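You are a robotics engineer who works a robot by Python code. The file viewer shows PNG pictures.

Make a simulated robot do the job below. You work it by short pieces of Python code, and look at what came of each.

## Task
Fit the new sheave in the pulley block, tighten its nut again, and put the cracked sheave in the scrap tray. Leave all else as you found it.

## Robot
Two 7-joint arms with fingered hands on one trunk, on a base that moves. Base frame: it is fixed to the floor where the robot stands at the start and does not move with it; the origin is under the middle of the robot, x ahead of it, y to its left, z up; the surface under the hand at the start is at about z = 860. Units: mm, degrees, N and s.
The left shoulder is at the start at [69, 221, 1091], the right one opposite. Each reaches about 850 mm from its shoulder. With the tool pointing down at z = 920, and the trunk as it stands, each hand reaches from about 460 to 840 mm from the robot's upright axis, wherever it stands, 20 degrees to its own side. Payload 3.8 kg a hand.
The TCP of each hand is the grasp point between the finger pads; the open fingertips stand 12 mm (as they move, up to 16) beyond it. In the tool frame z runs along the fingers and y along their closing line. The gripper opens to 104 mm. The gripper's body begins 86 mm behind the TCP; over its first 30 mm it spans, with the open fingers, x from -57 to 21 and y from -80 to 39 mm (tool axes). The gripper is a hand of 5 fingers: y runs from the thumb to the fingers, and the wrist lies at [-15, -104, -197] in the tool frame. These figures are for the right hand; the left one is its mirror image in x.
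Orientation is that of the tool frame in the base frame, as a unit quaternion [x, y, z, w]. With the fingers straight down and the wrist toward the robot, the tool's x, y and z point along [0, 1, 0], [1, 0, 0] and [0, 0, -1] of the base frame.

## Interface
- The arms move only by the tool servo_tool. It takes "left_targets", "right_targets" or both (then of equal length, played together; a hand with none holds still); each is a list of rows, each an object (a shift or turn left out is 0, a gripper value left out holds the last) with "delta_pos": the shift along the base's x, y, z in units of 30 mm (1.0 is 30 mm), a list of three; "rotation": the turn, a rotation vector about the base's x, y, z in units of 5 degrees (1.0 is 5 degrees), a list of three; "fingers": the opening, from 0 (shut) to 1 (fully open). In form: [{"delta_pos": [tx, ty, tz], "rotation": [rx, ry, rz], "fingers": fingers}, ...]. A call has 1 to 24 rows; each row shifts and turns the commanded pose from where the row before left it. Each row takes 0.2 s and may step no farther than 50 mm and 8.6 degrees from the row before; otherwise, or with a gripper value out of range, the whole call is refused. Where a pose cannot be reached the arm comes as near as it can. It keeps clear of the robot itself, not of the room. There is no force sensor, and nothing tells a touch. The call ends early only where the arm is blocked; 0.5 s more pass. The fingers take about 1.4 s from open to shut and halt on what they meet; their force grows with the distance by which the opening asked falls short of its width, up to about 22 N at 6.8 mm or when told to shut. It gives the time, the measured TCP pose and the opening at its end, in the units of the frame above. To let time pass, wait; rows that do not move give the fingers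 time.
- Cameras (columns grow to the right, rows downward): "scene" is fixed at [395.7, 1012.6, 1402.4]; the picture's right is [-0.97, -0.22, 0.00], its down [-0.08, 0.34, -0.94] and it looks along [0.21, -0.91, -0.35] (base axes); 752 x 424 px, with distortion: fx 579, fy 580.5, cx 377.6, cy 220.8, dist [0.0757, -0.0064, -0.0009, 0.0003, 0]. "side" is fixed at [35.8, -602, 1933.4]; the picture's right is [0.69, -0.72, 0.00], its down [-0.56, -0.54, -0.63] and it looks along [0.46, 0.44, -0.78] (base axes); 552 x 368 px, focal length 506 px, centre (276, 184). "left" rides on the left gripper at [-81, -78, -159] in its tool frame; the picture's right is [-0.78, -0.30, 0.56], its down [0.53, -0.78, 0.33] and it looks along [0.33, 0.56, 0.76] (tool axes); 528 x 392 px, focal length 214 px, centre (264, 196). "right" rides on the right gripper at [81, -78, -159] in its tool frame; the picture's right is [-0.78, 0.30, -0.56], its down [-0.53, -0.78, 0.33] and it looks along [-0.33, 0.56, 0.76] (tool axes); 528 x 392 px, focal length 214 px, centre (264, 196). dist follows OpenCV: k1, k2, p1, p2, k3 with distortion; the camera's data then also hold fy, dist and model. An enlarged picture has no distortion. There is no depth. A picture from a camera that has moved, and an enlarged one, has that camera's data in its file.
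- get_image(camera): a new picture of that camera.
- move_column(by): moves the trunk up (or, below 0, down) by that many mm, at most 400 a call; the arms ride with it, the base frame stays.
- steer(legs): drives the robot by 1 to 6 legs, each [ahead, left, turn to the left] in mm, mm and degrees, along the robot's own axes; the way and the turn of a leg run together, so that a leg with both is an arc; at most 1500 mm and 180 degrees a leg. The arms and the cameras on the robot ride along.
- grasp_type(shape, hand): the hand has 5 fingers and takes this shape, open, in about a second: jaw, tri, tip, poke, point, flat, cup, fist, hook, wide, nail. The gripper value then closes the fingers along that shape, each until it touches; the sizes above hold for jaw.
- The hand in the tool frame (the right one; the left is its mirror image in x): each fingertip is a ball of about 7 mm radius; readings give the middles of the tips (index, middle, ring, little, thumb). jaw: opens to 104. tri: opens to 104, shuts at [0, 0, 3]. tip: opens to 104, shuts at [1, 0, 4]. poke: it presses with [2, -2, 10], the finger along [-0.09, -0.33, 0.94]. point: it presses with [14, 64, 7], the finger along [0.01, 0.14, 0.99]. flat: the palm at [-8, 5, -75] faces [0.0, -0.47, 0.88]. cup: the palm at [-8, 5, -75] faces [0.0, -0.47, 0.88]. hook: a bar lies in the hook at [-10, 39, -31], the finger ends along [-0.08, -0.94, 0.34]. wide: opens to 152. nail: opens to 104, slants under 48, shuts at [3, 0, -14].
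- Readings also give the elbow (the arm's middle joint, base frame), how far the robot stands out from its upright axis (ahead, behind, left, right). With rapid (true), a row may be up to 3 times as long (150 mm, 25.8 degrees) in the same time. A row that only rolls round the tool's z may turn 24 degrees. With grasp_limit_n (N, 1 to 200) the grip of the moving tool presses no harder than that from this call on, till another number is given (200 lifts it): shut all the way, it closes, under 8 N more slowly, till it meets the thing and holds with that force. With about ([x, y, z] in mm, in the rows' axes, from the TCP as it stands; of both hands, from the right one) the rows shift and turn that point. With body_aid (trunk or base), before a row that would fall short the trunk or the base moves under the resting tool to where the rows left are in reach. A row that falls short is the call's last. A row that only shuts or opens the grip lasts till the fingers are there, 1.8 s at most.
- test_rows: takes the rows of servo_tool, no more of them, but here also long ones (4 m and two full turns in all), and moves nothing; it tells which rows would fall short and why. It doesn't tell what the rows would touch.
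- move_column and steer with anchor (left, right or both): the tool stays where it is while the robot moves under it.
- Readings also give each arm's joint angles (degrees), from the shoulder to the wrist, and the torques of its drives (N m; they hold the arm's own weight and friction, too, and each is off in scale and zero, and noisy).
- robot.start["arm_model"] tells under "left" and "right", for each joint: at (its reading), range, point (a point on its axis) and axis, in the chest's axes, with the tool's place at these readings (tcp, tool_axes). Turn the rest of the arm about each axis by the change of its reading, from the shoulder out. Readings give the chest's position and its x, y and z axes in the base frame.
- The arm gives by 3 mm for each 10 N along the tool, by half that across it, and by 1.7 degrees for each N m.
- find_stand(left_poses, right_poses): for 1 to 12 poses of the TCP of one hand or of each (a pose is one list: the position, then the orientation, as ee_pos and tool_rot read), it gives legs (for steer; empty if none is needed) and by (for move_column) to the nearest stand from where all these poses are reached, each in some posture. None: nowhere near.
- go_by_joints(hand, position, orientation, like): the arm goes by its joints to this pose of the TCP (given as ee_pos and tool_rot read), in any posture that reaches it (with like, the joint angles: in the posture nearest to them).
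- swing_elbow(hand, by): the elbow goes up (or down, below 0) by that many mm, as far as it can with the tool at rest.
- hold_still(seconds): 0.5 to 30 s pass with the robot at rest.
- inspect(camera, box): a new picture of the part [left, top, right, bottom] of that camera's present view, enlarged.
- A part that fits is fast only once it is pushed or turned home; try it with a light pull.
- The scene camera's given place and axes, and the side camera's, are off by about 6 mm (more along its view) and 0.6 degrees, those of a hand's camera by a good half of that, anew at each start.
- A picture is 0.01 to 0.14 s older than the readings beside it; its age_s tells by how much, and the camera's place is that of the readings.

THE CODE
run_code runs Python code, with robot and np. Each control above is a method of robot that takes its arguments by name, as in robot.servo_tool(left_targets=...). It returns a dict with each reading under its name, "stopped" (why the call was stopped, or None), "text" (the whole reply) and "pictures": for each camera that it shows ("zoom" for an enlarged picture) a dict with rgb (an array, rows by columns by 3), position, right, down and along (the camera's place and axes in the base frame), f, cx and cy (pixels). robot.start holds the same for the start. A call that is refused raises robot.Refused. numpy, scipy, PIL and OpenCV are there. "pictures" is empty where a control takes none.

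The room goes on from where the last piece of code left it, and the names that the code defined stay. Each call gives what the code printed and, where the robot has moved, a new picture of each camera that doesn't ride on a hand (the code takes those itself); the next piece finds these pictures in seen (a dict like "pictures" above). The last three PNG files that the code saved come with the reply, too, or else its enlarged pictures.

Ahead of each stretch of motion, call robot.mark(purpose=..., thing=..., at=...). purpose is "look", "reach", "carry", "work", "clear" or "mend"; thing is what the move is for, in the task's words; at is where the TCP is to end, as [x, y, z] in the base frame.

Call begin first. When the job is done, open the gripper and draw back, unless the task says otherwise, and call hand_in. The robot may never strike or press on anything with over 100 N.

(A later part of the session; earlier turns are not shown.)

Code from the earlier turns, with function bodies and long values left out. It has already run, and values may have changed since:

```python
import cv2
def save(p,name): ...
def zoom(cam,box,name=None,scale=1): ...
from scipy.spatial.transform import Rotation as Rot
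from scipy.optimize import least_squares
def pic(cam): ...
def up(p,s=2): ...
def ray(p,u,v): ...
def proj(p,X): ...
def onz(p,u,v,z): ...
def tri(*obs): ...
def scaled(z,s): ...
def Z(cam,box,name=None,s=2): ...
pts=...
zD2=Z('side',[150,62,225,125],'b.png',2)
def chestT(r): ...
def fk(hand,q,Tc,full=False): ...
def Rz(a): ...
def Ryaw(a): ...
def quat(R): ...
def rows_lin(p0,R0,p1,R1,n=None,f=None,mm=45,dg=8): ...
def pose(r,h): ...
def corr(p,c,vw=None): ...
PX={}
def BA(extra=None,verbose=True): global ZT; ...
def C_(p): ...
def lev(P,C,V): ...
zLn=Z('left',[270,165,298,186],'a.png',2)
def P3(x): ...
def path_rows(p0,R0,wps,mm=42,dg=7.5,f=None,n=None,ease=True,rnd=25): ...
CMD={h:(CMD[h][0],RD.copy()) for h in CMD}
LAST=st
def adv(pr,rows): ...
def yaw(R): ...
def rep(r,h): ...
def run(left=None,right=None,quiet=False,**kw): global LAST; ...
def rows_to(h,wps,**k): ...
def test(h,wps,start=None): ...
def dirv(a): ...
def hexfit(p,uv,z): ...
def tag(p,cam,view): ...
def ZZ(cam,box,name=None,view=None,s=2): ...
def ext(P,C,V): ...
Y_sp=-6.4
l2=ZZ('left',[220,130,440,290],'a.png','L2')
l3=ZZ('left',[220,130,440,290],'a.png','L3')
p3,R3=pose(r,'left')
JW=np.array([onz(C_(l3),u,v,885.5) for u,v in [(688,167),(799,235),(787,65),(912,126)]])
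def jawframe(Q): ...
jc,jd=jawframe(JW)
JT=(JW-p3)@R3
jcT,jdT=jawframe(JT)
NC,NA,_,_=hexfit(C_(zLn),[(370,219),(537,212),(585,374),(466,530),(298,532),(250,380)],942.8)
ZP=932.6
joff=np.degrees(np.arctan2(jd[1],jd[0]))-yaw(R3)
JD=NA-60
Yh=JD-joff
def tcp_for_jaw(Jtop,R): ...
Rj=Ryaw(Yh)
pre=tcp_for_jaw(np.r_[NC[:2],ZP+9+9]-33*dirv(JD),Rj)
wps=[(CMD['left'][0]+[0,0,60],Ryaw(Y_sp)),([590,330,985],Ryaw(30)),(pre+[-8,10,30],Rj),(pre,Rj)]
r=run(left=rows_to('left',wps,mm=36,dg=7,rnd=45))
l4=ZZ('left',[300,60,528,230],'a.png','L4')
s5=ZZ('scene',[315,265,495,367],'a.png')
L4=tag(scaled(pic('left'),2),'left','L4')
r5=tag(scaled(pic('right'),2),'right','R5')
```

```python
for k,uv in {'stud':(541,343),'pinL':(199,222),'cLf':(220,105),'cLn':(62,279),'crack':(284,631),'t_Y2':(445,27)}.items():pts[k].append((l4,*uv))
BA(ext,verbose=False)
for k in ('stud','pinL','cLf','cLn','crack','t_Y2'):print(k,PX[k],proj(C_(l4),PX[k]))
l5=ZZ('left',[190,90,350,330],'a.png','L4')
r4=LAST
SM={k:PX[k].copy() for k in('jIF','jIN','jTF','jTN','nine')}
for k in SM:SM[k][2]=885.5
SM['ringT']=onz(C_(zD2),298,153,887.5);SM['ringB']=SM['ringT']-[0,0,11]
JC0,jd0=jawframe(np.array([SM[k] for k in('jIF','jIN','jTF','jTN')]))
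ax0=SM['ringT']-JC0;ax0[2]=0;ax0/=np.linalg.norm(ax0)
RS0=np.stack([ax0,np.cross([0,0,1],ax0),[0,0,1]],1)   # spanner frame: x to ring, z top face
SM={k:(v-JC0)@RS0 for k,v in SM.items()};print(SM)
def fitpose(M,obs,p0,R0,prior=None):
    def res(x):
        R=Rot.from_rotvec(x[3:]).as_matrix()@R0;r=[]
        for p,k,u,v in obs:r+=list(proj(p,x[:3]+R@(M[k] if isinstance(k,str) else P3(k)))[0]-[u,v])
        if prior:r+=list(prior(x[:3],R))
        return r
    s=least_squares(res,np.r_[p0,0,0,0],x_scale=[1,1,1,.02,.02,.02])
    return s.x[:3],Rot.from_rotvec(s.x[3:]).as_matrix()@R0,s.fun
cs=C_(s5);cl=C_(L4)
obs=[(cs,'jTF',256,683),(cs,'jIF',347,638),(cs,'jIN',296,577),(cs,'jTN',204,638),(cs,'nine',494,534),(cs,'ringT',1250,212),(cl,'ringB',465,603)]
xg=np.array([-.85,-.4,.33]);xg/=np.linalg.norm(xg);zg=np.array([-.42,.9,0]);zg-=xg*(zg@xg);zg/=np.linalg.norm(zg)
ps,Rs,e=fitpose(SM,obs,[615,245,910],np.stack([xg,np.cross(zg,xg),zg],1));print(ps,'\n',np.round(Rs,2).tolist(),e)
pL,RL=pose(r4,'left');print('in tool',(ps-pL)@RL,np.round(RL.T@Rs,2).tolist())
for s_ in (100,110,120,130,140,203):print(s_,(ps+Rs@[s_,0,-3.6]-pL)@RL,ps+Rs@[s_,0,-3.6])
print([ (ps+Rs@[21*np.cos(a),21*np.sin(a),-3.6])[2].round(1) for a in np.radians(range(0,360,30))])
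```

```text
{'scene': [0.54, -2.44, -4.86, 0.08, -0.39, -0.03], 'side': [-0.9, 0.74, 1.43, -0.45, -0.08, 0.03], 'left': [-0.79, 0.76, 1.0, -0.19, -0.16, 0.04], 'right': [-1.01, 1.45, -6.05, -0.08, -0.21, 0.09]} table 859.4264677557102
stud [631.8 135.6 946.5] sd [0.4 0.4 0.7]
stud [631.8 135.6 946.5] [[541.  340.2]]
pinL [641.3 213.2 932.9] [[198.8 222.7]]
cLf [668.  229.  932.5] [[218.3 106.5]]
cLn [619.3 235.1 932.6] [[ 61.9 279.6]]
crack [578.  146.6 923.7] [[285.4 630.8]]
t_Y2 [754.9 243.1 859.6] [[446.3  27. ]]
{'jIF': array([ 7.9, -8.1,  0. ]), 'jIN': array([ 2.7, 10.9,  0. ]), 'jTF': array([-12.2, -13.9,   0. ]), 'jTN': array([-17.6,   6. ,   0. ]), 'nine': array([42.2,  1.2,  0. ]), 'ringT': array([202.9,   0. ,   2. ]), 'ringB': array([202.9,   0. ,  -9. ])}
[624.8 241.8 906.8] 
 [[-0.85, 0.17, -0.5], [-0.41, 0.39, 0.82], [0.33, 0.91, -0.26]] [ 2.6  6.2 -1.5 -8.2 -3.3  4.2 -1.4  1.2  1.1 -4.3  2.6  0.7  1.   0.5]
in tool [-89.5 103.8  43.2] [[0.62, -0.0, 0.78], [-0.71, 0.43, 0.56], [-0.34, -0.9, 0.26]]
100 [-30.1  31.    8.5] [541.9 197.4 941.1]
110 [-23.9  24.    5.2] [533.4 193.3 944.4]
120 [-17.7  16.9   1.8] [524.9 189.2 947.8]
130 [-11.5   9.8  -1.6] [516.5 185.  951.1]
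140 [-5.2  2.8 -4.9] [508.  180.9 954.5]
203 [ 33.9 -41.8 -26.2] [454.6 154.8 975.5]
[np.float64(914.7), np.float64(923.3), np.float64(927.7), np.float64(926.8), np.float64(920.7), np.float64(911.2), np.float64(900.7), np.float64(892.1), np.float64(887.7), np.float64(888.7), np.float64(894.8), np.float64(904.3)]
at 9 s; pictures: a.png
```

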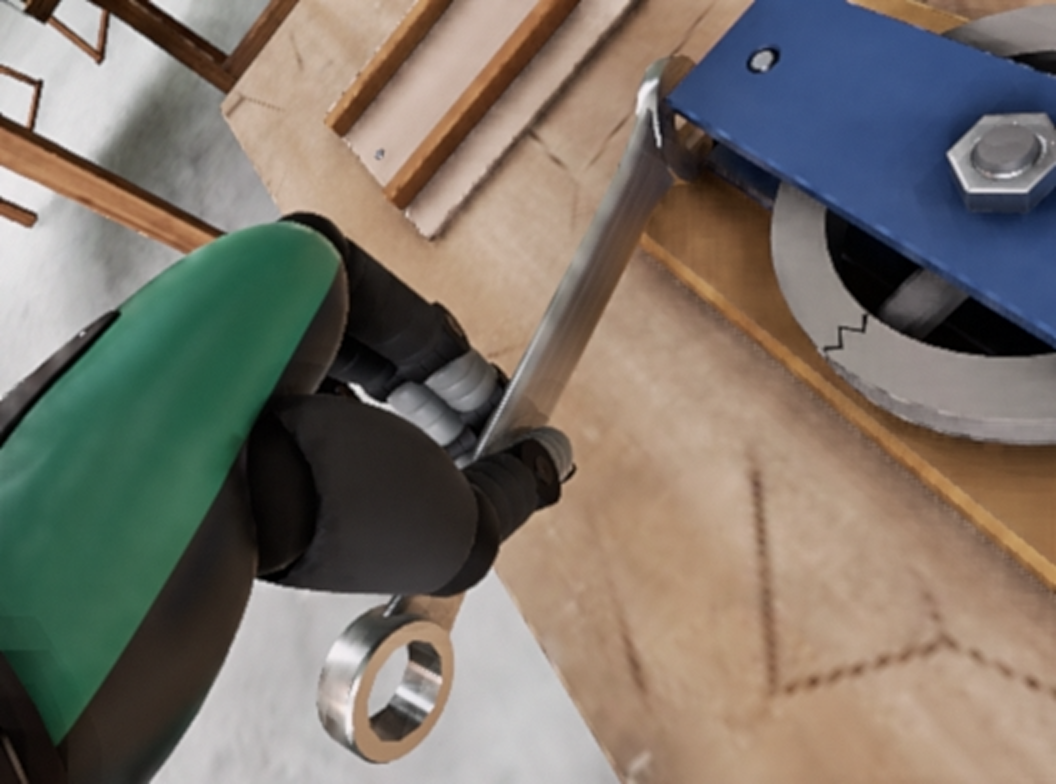

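```python
RT=RL.T@Rs; pT=(ps-pL)@RL
robot.mark(purpose='mend',thing='spanner',at=[497,191,965])
p,R=CMD['left']
r=run(left=rows_to('left',[(p+[-4,7,2],R),(p+[-7,12,16],R)],mm=6))
print(r['left_fingertips'])
s6=ZZ('scene',[315,265,495,367],'a.png')
l6=ZZ('left',[190,90,350,330],'b.png','L6')
```

```text
t=10.8 left pos [498.2 192.2 965.1] yaw 67.3 err [ 1.2  1.1 -0. ] [0.2 0.1 0.1] w 0.3 stop None
   q [134.4, 38.9, -113.9, 111.4, 85.2, -104.8, 131.4] tq [13.52, -1.99, 6.96, -2.33, -0.34, -0.02, -0.27] chest [28.6, 1.0, 1098.6]
[[-3.2, 10.8, 4.8], [9.8, -3.3, -0.5], [27.7, 1.9, -0.1], [41.5, 3.2, -11.0], [-1.3, 3.1, -1.3]]
at 11 s; pictures: scene, side, a.png, b.png
```

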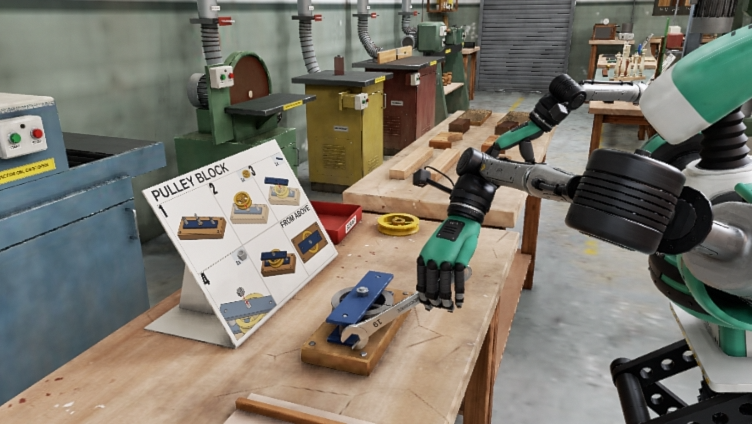

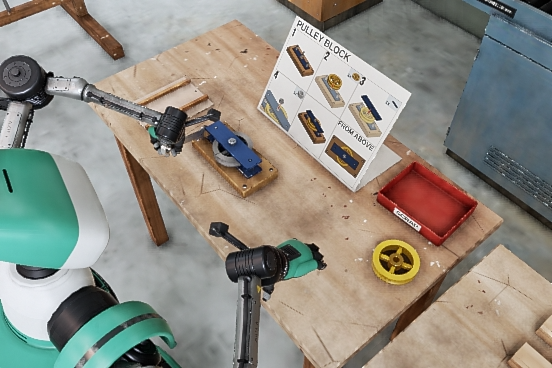

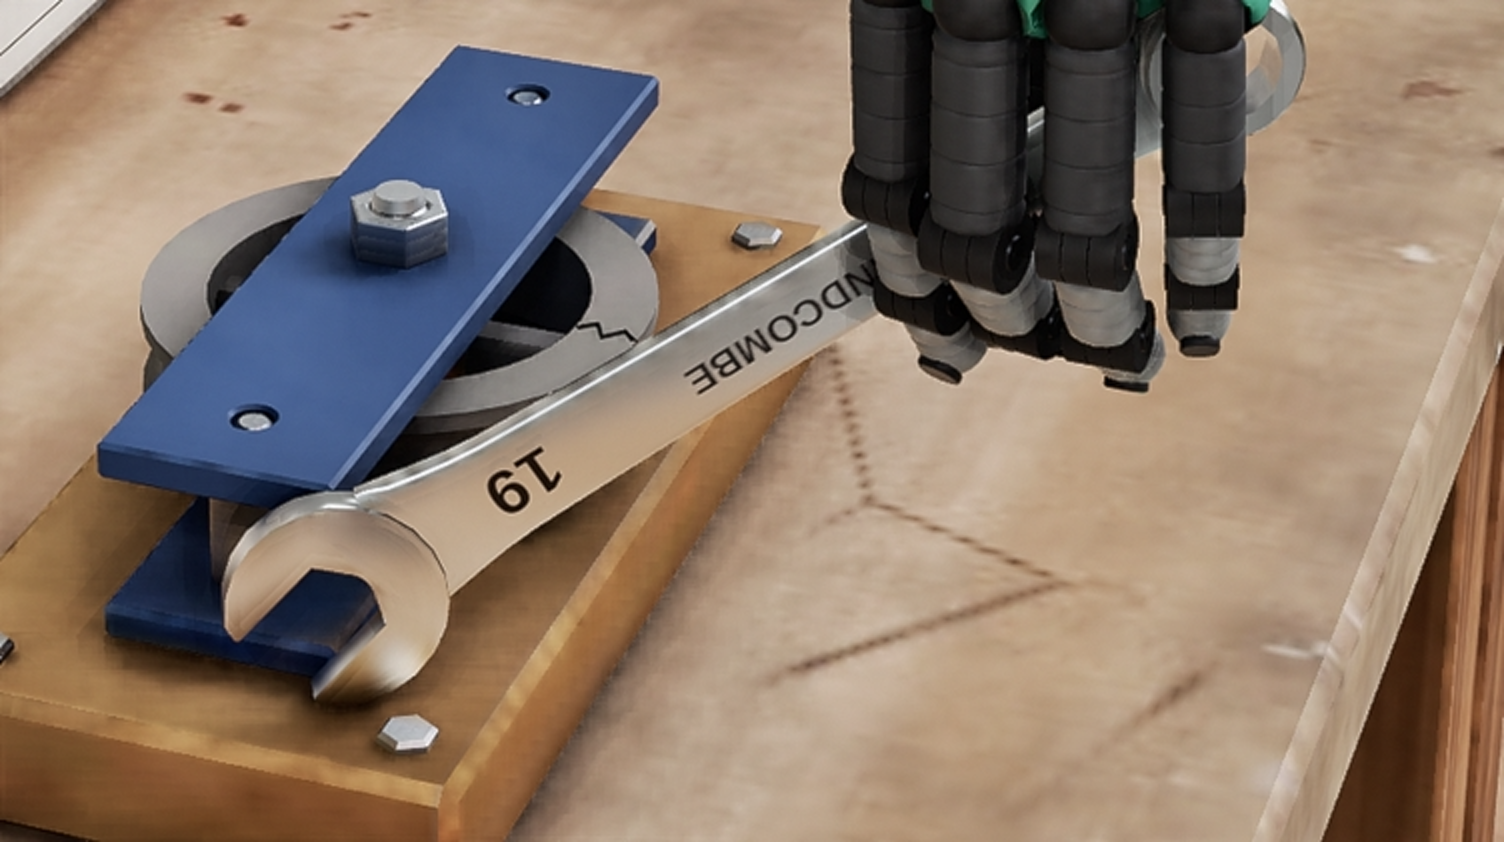

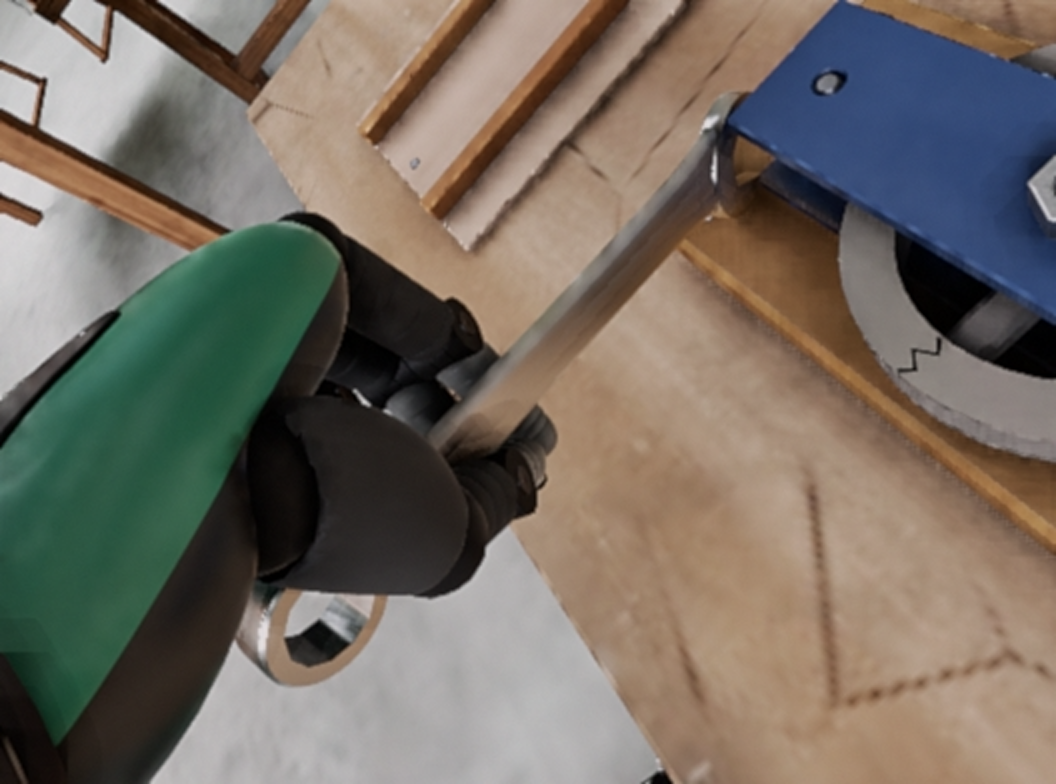

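```python
def ortho(p,x0,x1,y0,y1,z,s=2,grid=50):
    xs=np.arange(x1,x0,-1/s);ys=np.arange(y1,y0,-1/s)
    X,Y=np.meshgrid(xs,ys,indexing='ij')
    uv=proj(p,np.stack([X.ravel(),Y.ravel(),np.full(X.size,z)],1)).reshape(*X.shape,2).astype(np.float32)-.5
    im=cv2.remap(p['rgb'],uv[...,0],uv[...,1],cv2.INTER_CUBIC)
    if grid:
        for x in range(int(np.ceil(x0/grid)*grid),int(x1),grid):
            i=int((x1-x)*s);cv2.line(im,(0,i),(im.shape[1],i),(0,255,255),1);cv2.putText(im,str(x),(2,i-2),0,.5,(255,255,0),1)
        for y in range(int(np.ceil(y0/grid)*grid),int(y1),grid):
            j=int((y1-y)*s);cv2.line(im,(j,0),(j,im.shape[0]),(0,255,255),1);cv2.putText(im,str(y),(j+2,14),0,.5,(255,255,0),1)
    return im
dd=ZZ('side',[70,20,320,230])
save(ortho(C_(dd),350,900,-100,700,860,1.5),'a.png')
L6=tag(scaled(pic('left'),2),'left','L6')
save(ortho(C_(L6),350,900,-100,700,860,1.5),'b.png')
cs=C_(s6);cl=C_(l6)
obs=[(cs,'jTF',314,692),(cs,'jIF',385,622),(cs,'jIN',313,568),(cs,'jTN',238,641),(cs,'nine',506,500),(cs,'ringT',1232,68),(cl,'ringB',328,622)]
ps,Rs,e=fitpose(SM,obs,ps,Rs,prior=lambda p,R:[(min((p+R@[21*np.cos(a),21*np.sin(a),-3.6])[2] for a in np.radians(range(0,360,10)))-889.3)*3]);print(ps,'\n',np.round(Rs,2).tolist(),e)
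pL,RL=pose(LAST,'left');print('in tool',(ps-pL)@RL,np.round(RL.T@Rs,2).tolist())
for s_ in (110,120,130,140,150,203):print(s_,(ps+Rs@[s_,0,-3.6]-pL)@RL,ps+Rs@[s_,0,-3.6])
ZZ('side',[130,95,230,170],'c.png');
```

```text
[617.9 242.5 909.8] 
 [[-0.8, 0.46, -0.39], [-0.3, 0.26, 0.92], [0.52, 0.85, -0.07]] [ 0.1  1.5  0.8 -1.3 -2.1  1.6 -2.1 -0.2  4.7 -3.2  1.4 -0.1  1.7 -2.4 -0.7]
in tool [-91.1  92.5  55.4] [[0.62, -0.32, 0.72], [-0.58, 0.42, 0.7], [-0.52, -0.85, 0.07]]
110 [-25.4  25.8  -2.5] [531.6 206.1 967.6]
120 [-19.2  19.9  -7.7] [523.6 203.1 972.9]
130 [-13.   14.1 -13. ] [515.7 200.1 978.1]
140 [ -6.8   8.3 -18.2] [507.7 197.1 983.3]
150 [ -0.6   2.4 -23.5] [499.7 194.1 988.6]
203 [ 32.2 -28.5 -51.3] [ 457.5  178.1 1016.3]
at 11 s; pictures: a.png, b.png, c.png
```

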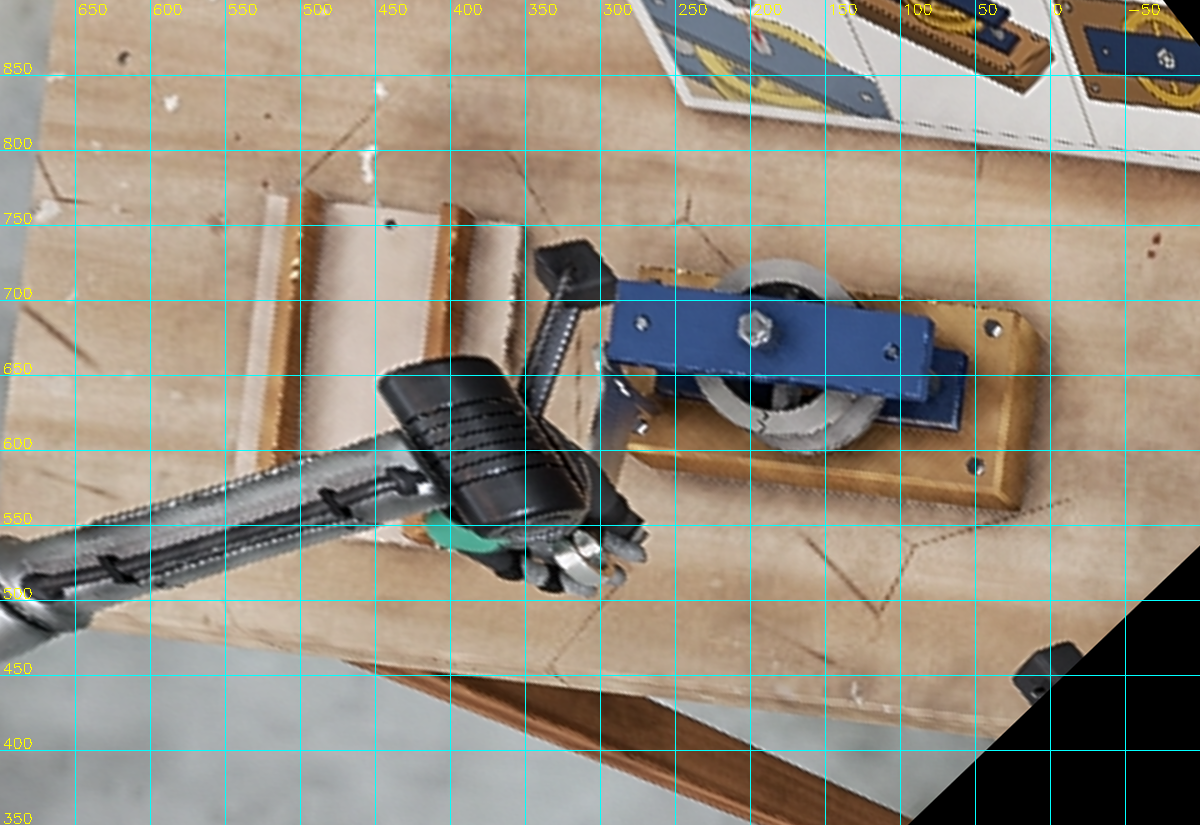

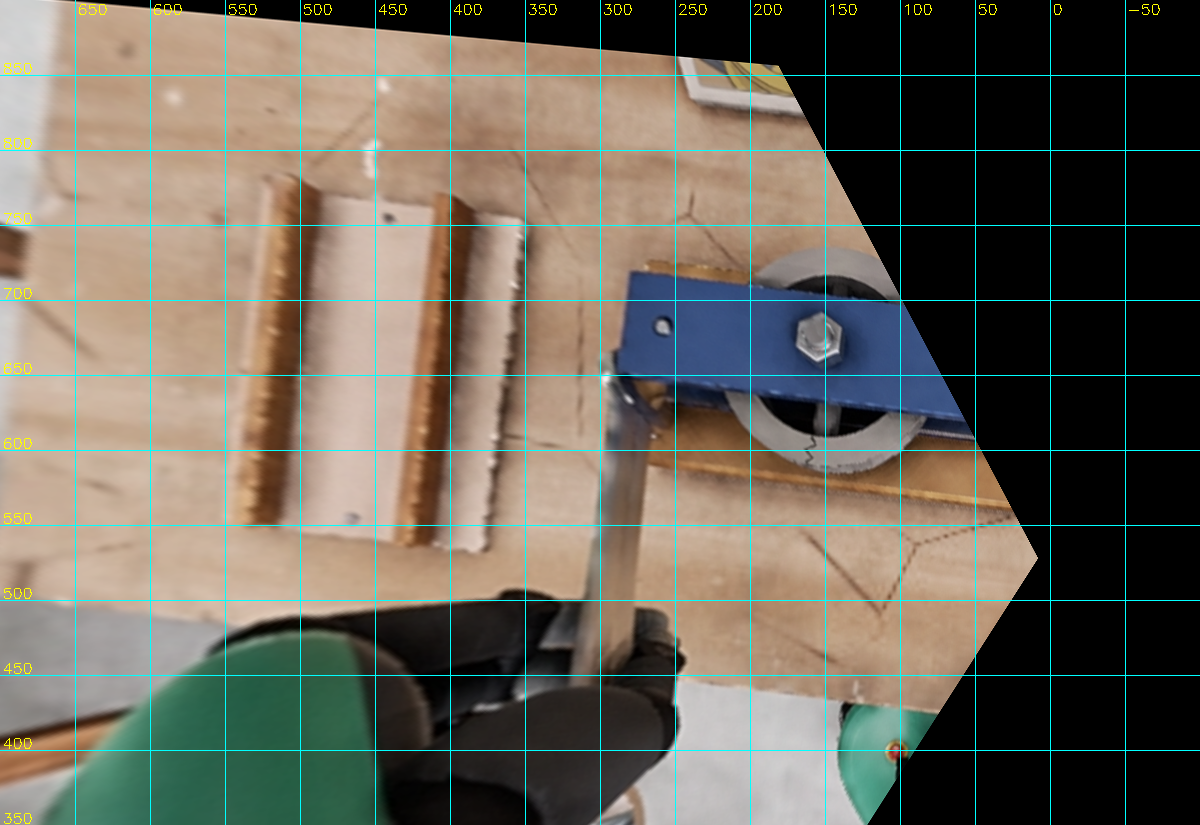

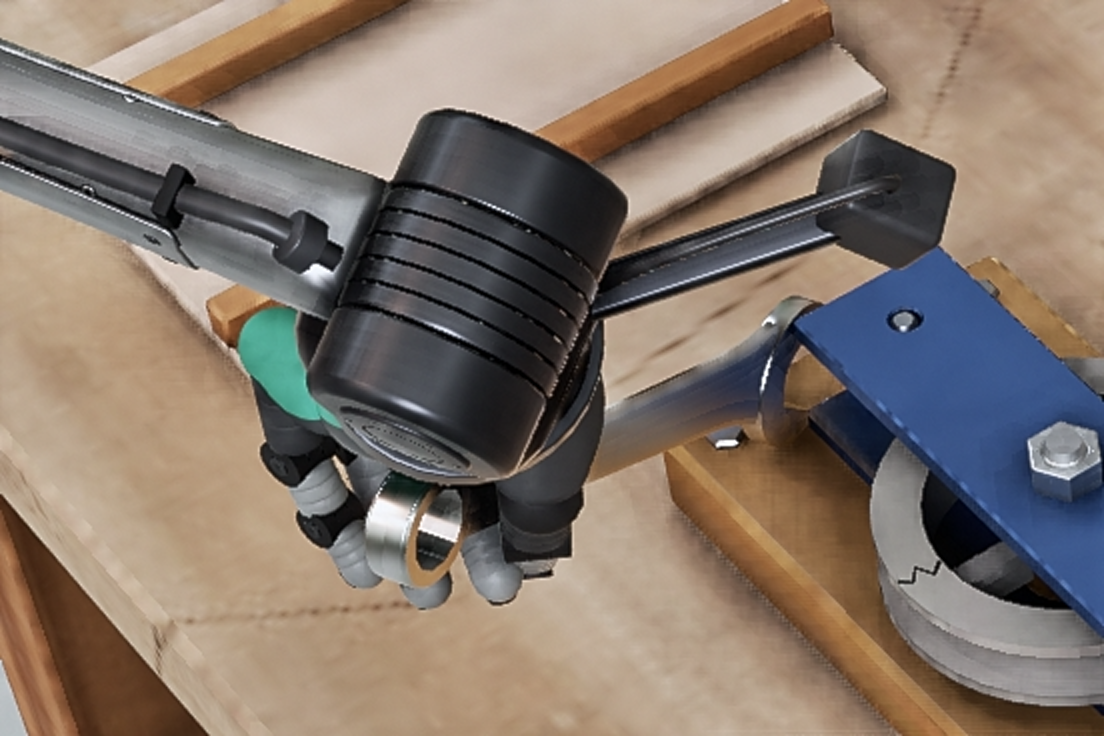

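```python
def Rx(a): return Rot.from_euler('x',a,degrees=True).as_matrix()
def Ry(a): return Rot.from_euler('y',a,degrees=True).as_matrix()
Lp=P3([-3,4,-12]);H=P3([616,239,889])
print(pL+RL@Lp,np.linalg.norm(pL+RL@Lp-H))
def swing(d,h,dist,yw,roll,H=H):
    R=Ryaw(yw)@Rx(-roll);q=H+dirv(d)*np.sqrt(dist**2-h**2)+[0,0,h]
    return q-R@Lp,R
w1=[swing(196,70,151,62,18),swing(185,55,153,52,30)]
w2=[swing(165,50,154,42,30),swing(140,48,155,28,30)]
w3=[swing(115,45,155,14,25),swing(92,42,155,2,20)]
for w in w1+w2+w3:print(w[0],w[0]+w[1]@[15,-104,-197])
test('left',w1+w2+w3)
```

```text
[502.5 194.7 977.1] 150.3436919137575
[484.7 203.4 946.4] [ 396.4   69.4 1101.6]
[473.  230.4 931.6] [ 345.1   91.  1050.2]
[475.2 280.6 926.6] [ 325.   165.6 1045.2]
[503.9 337.6 924.6] [ 330.4  262.3 1043.2]
[554.  376.7 921.4] [ 378.1  348.3 1056. ]
[611.  391.1 918.4] [ 445.5  400.3 1067.9]
every row is in reach
left fingertips at the last pose, as now bent (base frame): [[622.0, 389.0, 919.0], [608.0, 402.0, 918.0], [612.0, 420.0, 920.0], [608.0, 434.0, 932.0], [613.0, 391.0, 921.0]]
at 11 s; pictures: scene, side
```

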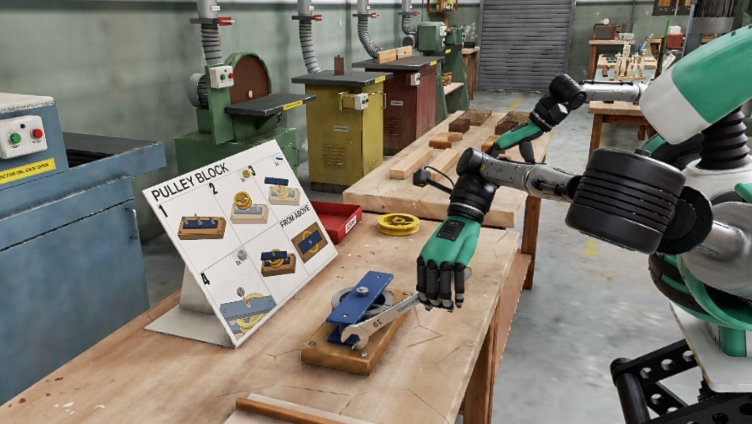

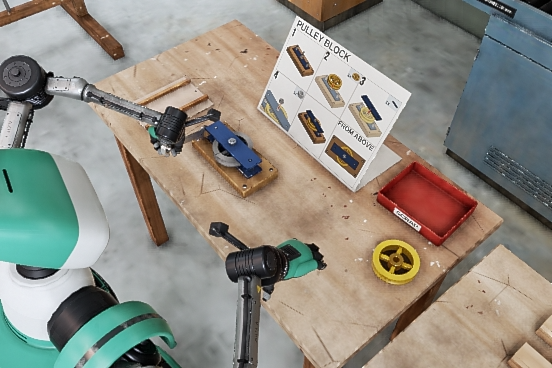

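```python
robot.mark(purpose='mend',thing='spanner',at=[611,391,900])
r=run(left=rows_to('left',w1,mm=10,dg=4.5,rnd=15))
print(r['left_fingertips'])
s7=ZZ('scene',[315,275,515,388],'a.png')
l7=ZZ('left',[190,60,430,330],'b.png','L7')
```

```text
t=13.2 left pos [472.6 229.5 932.5] yaw 52.0 err [-0.4 -0.9  0.9] [-0.2  0.1 -0. ] w 0.3 stop None
   q [140.6, 31.7, -134.0, 132.1, 60.7, -107.5, 143.1] tq [11.37, -2.43, 4.56, -2.19, -0.29, -0.59, -0.15] chest [28.9, 0.8, 1098.6]
[[-1.2, 10.8, 5.3], [10.7, -3.4, -0.6], [27.9, 1.4, 0.0], [42.4, 1.3, -12.2], [-0.4, 5.0, -1.2]]
at 13 s; pictures: scene, side, a.png, b.png
```

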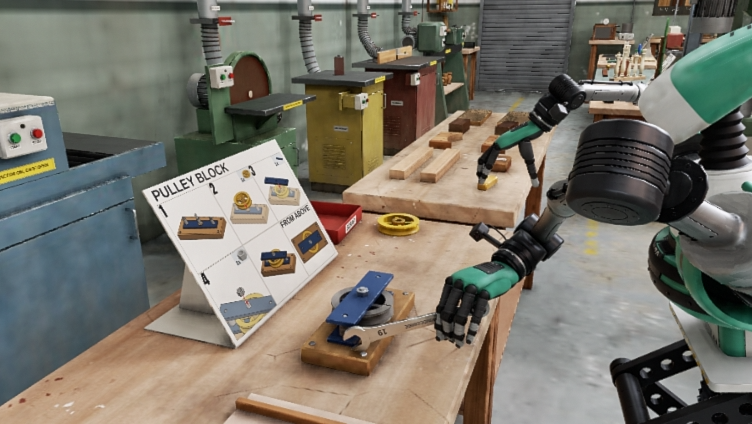

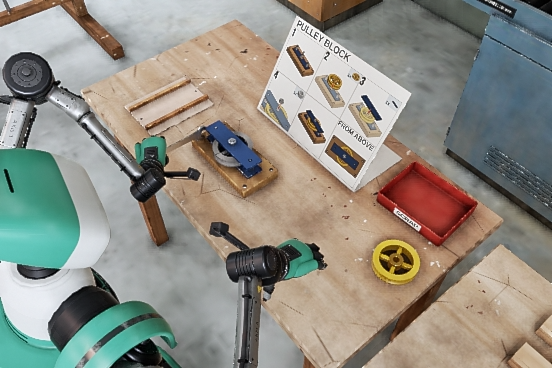

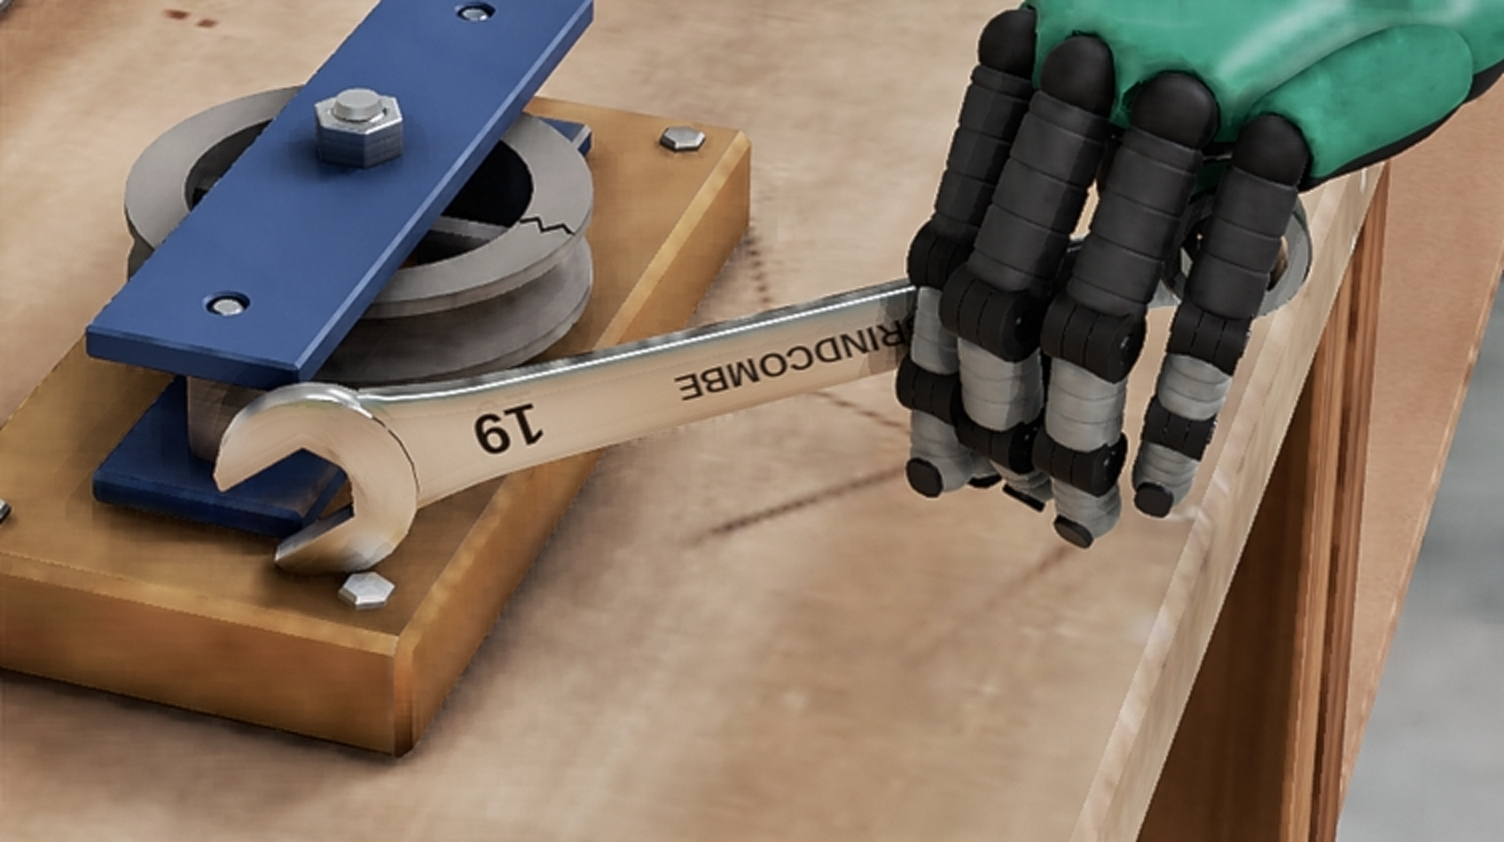

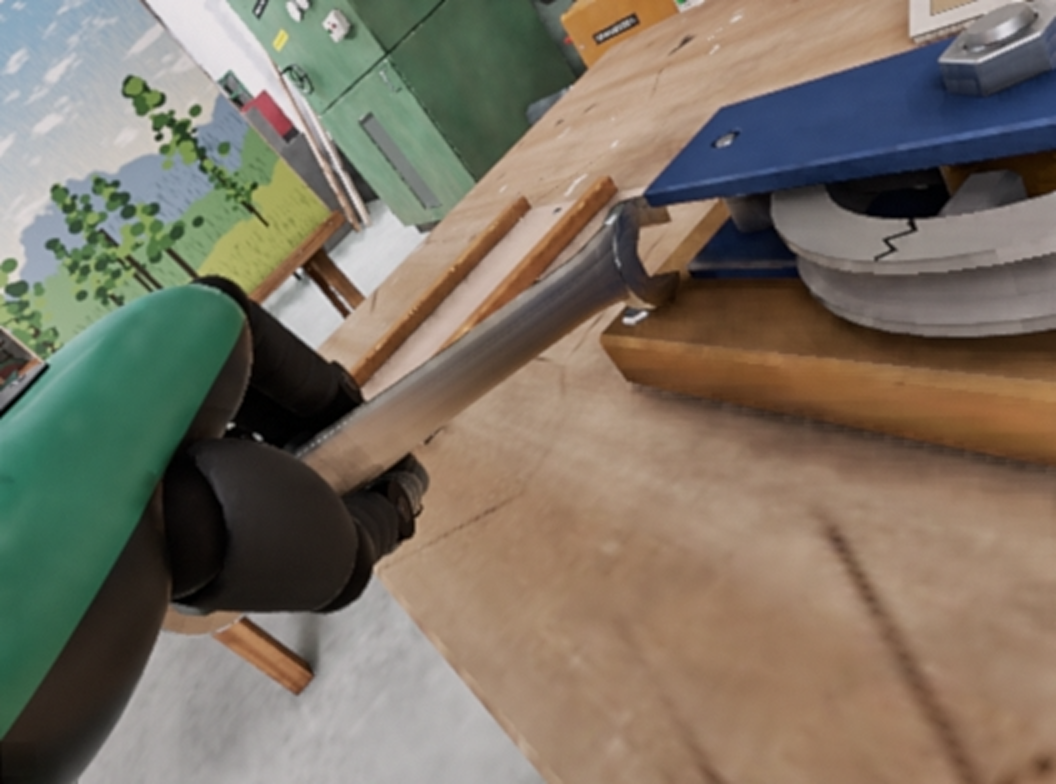

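```python
cs=C_(s7);cl=C_(l7)
def onbase(p,R): return [(min((p+R@[21*np.cos(a),21*np.sin(a),-3.6])[2] for a in np.radians(range(0,360,10)))-889.3)*3]
obs=[(cs,'jTF',276,556),(cs,'jIF',354,511),(cs,'jIN',304,446),(cs,'jTN',221,489),(cs,'nine',494,440),(cs,'ringT',1240,255),(cl,SM['jTN']-[0,0,7.3],670,220),(cl,SM['jTF']-[0,0,7.3],680,274)]
ps,Rs,e=fitpose(SM,obs,ps,Rs,prior=onbase);print(ps,'\n',np.round(Rs,2).tolist(),e)
pL,RL=pose(LAST,'left');print('in tool',(ps-pL)@RL,np.round(RL.T@Rs,2).tolist())
for s_ in (130,140,150,160,203):print(s_,(ps+Rs@[s_,0,-3.6]-pL)@RL,ps+Rs@[s_,0,-3.6])
ZZ('side',[130,105,230,180],'a.png');ZZ('left',[300,110,380,180],'b.png','L7');ZZ('left',[200,170,320,290],'c.png','L7');
```

```text
[614.2 245.8 909.9] 
 [[-0.94, 0.31, -0.17], [-0.14, 0.1, 0.98], [0.32, 0.94, -0.05]] [ 0.5  0.6  1.6  1.4 -2.2  0.3 -0.6 -0.8 -0.6 -2.4  1.1  0.3 -0.6  2.5  0.8 -1.8 -0.5]
in tool [-101.5   75.7   69.4] [[0.65, -0.18, 0.74], [-0.44, 0.71, 0.56], [-0.62, -0.68, 0.38]]
130 [-20.   16.7 -13.1] [493.3 223.5 952.2]
140 [-13.5  12.3 -19.3] [483.9 222.  955.4]
150 [ -7.1   7.9 -25.5] [474.6 220.6 958.6]
160 [ -0.6   3.6 -31.8] [465.2 219.1 961.9]
203 [ 27.2 -15.3 -58.6] [425.  212.9 975.8]
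at 13 s; pictures: a.png, b.png, c.png
```

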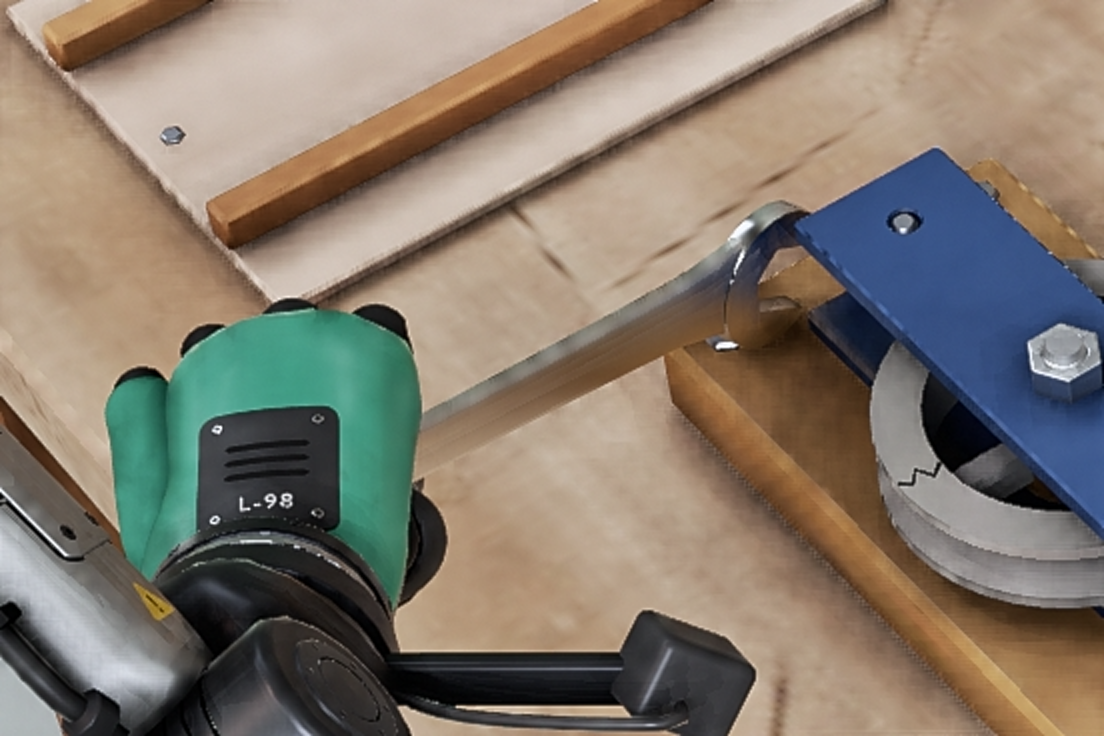

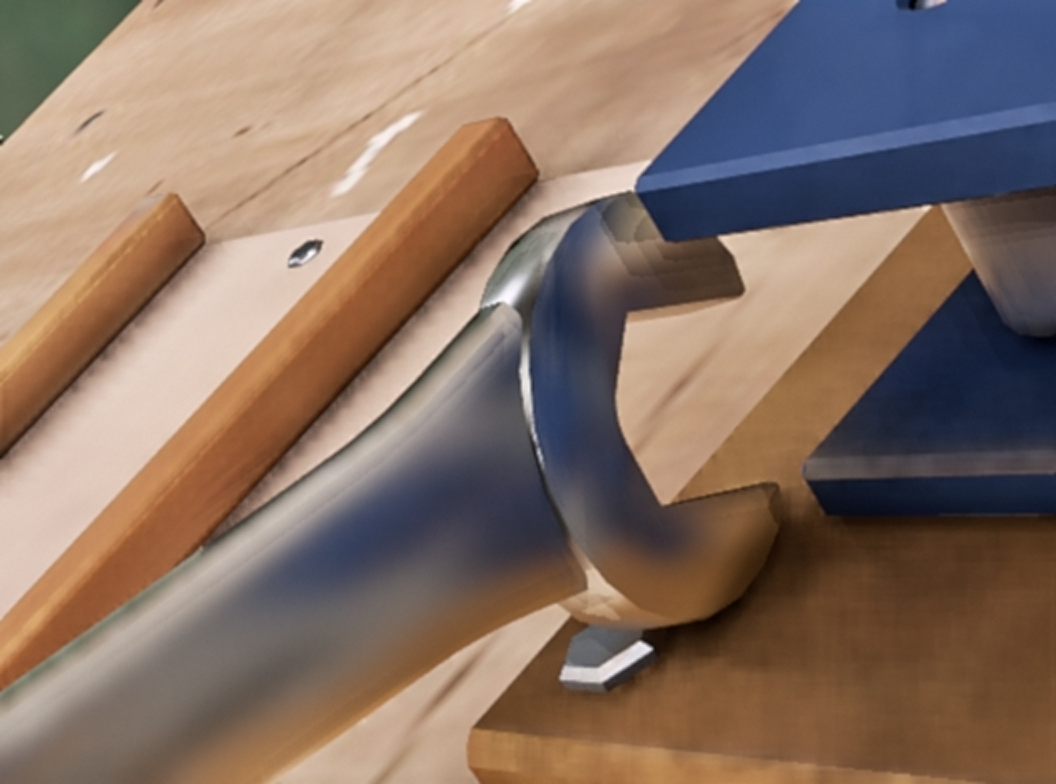

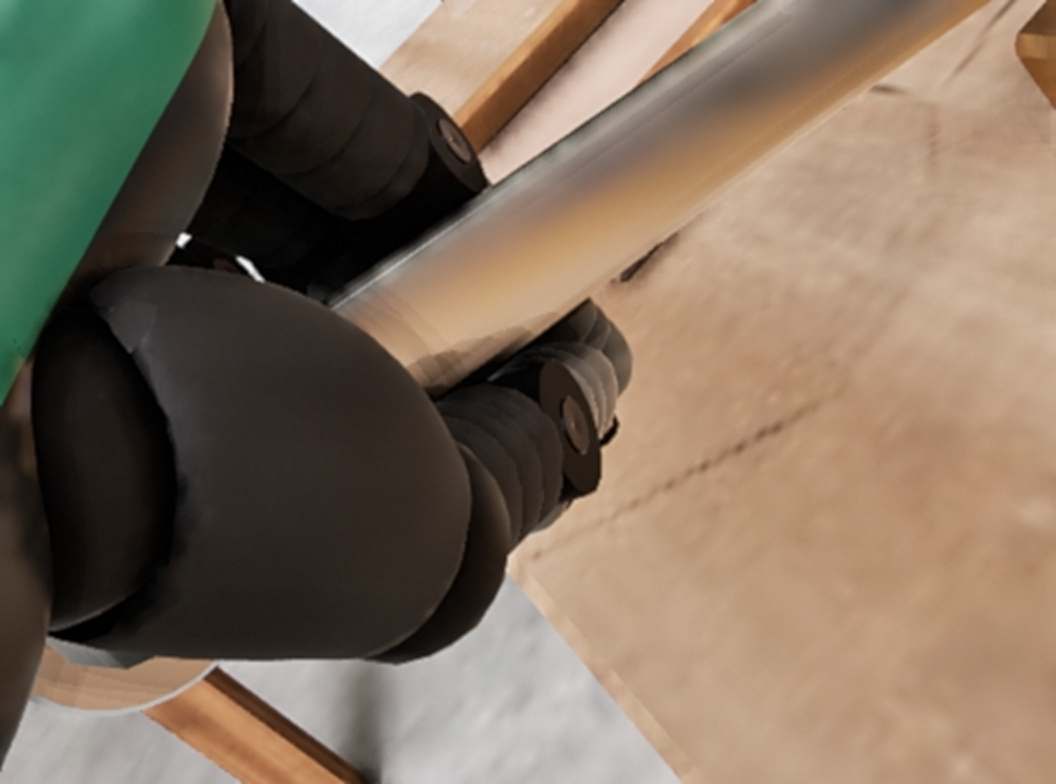

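```python
p,R=CMD['left']
wa=[(p+[-9,0,-25],R),(p+[-14,0,-38],R),(p+[-34,0,-38],R)]
test('left',wa)
Rb=Rot.from_rotvec(np.radians(15)*P3([1,0.1,0])/1.005).as_matrix()@R
print(np.round(Rb,2).tolist(),np.round(R,2).tolist())
test('left',wa+[(wa[-1][0],Rb)])
```

```text
every row is in reach
left fingertips at the last pose, as now bent (base frame): [[448.0, 239.0, 896.0], [429.0, 235.0, 894.0], [417.0, 249.0, 895.0], [403.0, 254.0, 906.0], [441.0, 234.0, 898.0]]
[[-0.79, 0.55, 0.29], [0.59, 0.53, 0.6], [0.18, 0.64, -0.74]] [[-0.79, 0.53, 0.31], [0.62, 0.68, 0.39], [-0.0, 0.5, -0.87]]
every row is in reach
left fingertips at the last pose, as now bent (base frame): [[448.0, 239.0, 898.0], [429.0, 235.0, 895.0], [417.0, 248.0, 900.0], [404.0, 250.0, 912.0], [441.0, 233.0, 899.0]]
at 13 s; pictures: scene, side
```

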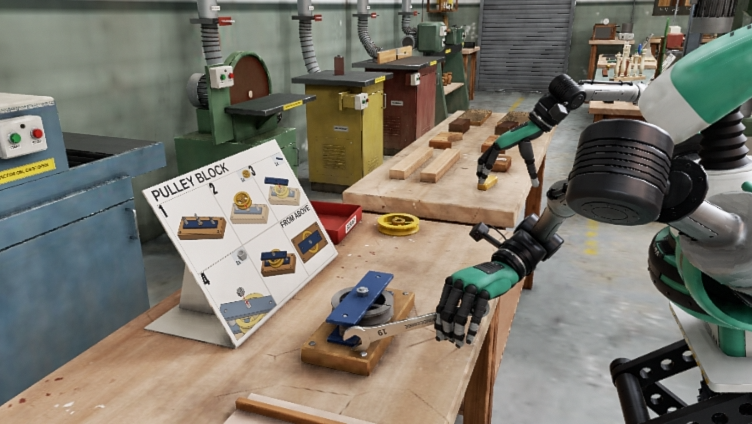

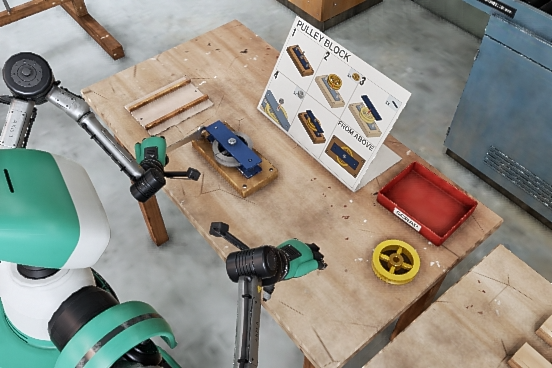

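```python
def about(p,R,pt_tool,dR): 
    q=p+R@P3(pt_tool);R2=dR@R;return q-R2@P3(pt_tool),R2
dR=Rot.from_rotvec(np.radians(7)*P3([.99,.14,0])).as_matrix()
pb,Rb=about(p+[-12,0,-38],R,[-5,2,-18],dR)
r=run(left=rows_to('left',[(p+[-8,0,-24],R),(pb,Rb),(pb+[-18,-1,0],Rb)],mm=8,dg=3.5,rnd=8))
print(r['left_fingertips'])
s8=ZZ('scene',[315,285,515,398],'a.png')
l8=ZZ('left',[190,60,430,330],'b.png','L8')
d8=ZZ('side',[130,105,230,180],'c.png')
```

```text
t=15.4 left pos [441.6 231.4 895.6] yaw 48.6 err [-1.1  0.1  0.8] [0.2 0.2 0.1] w 0.3 stop None
   q [132.9, 24.9, -136.6, 133.4, 59.9, -114.2, 150.4] tq [11.71, -1.12, 4.22, -0.72, -0.06, -0.98, -0.21] chest [28.9, 0.6, 1100.5]
[[-1.2, 10.8, 5.3], [10.7, -3.4, -0.6], [27.9, 1.4, 0.0], [42.4, 1.3, -12.2], [-0.4, 5.0, -1.2]]
at 15 s; pictures: scene, side, a.png, b.png, c.png
```

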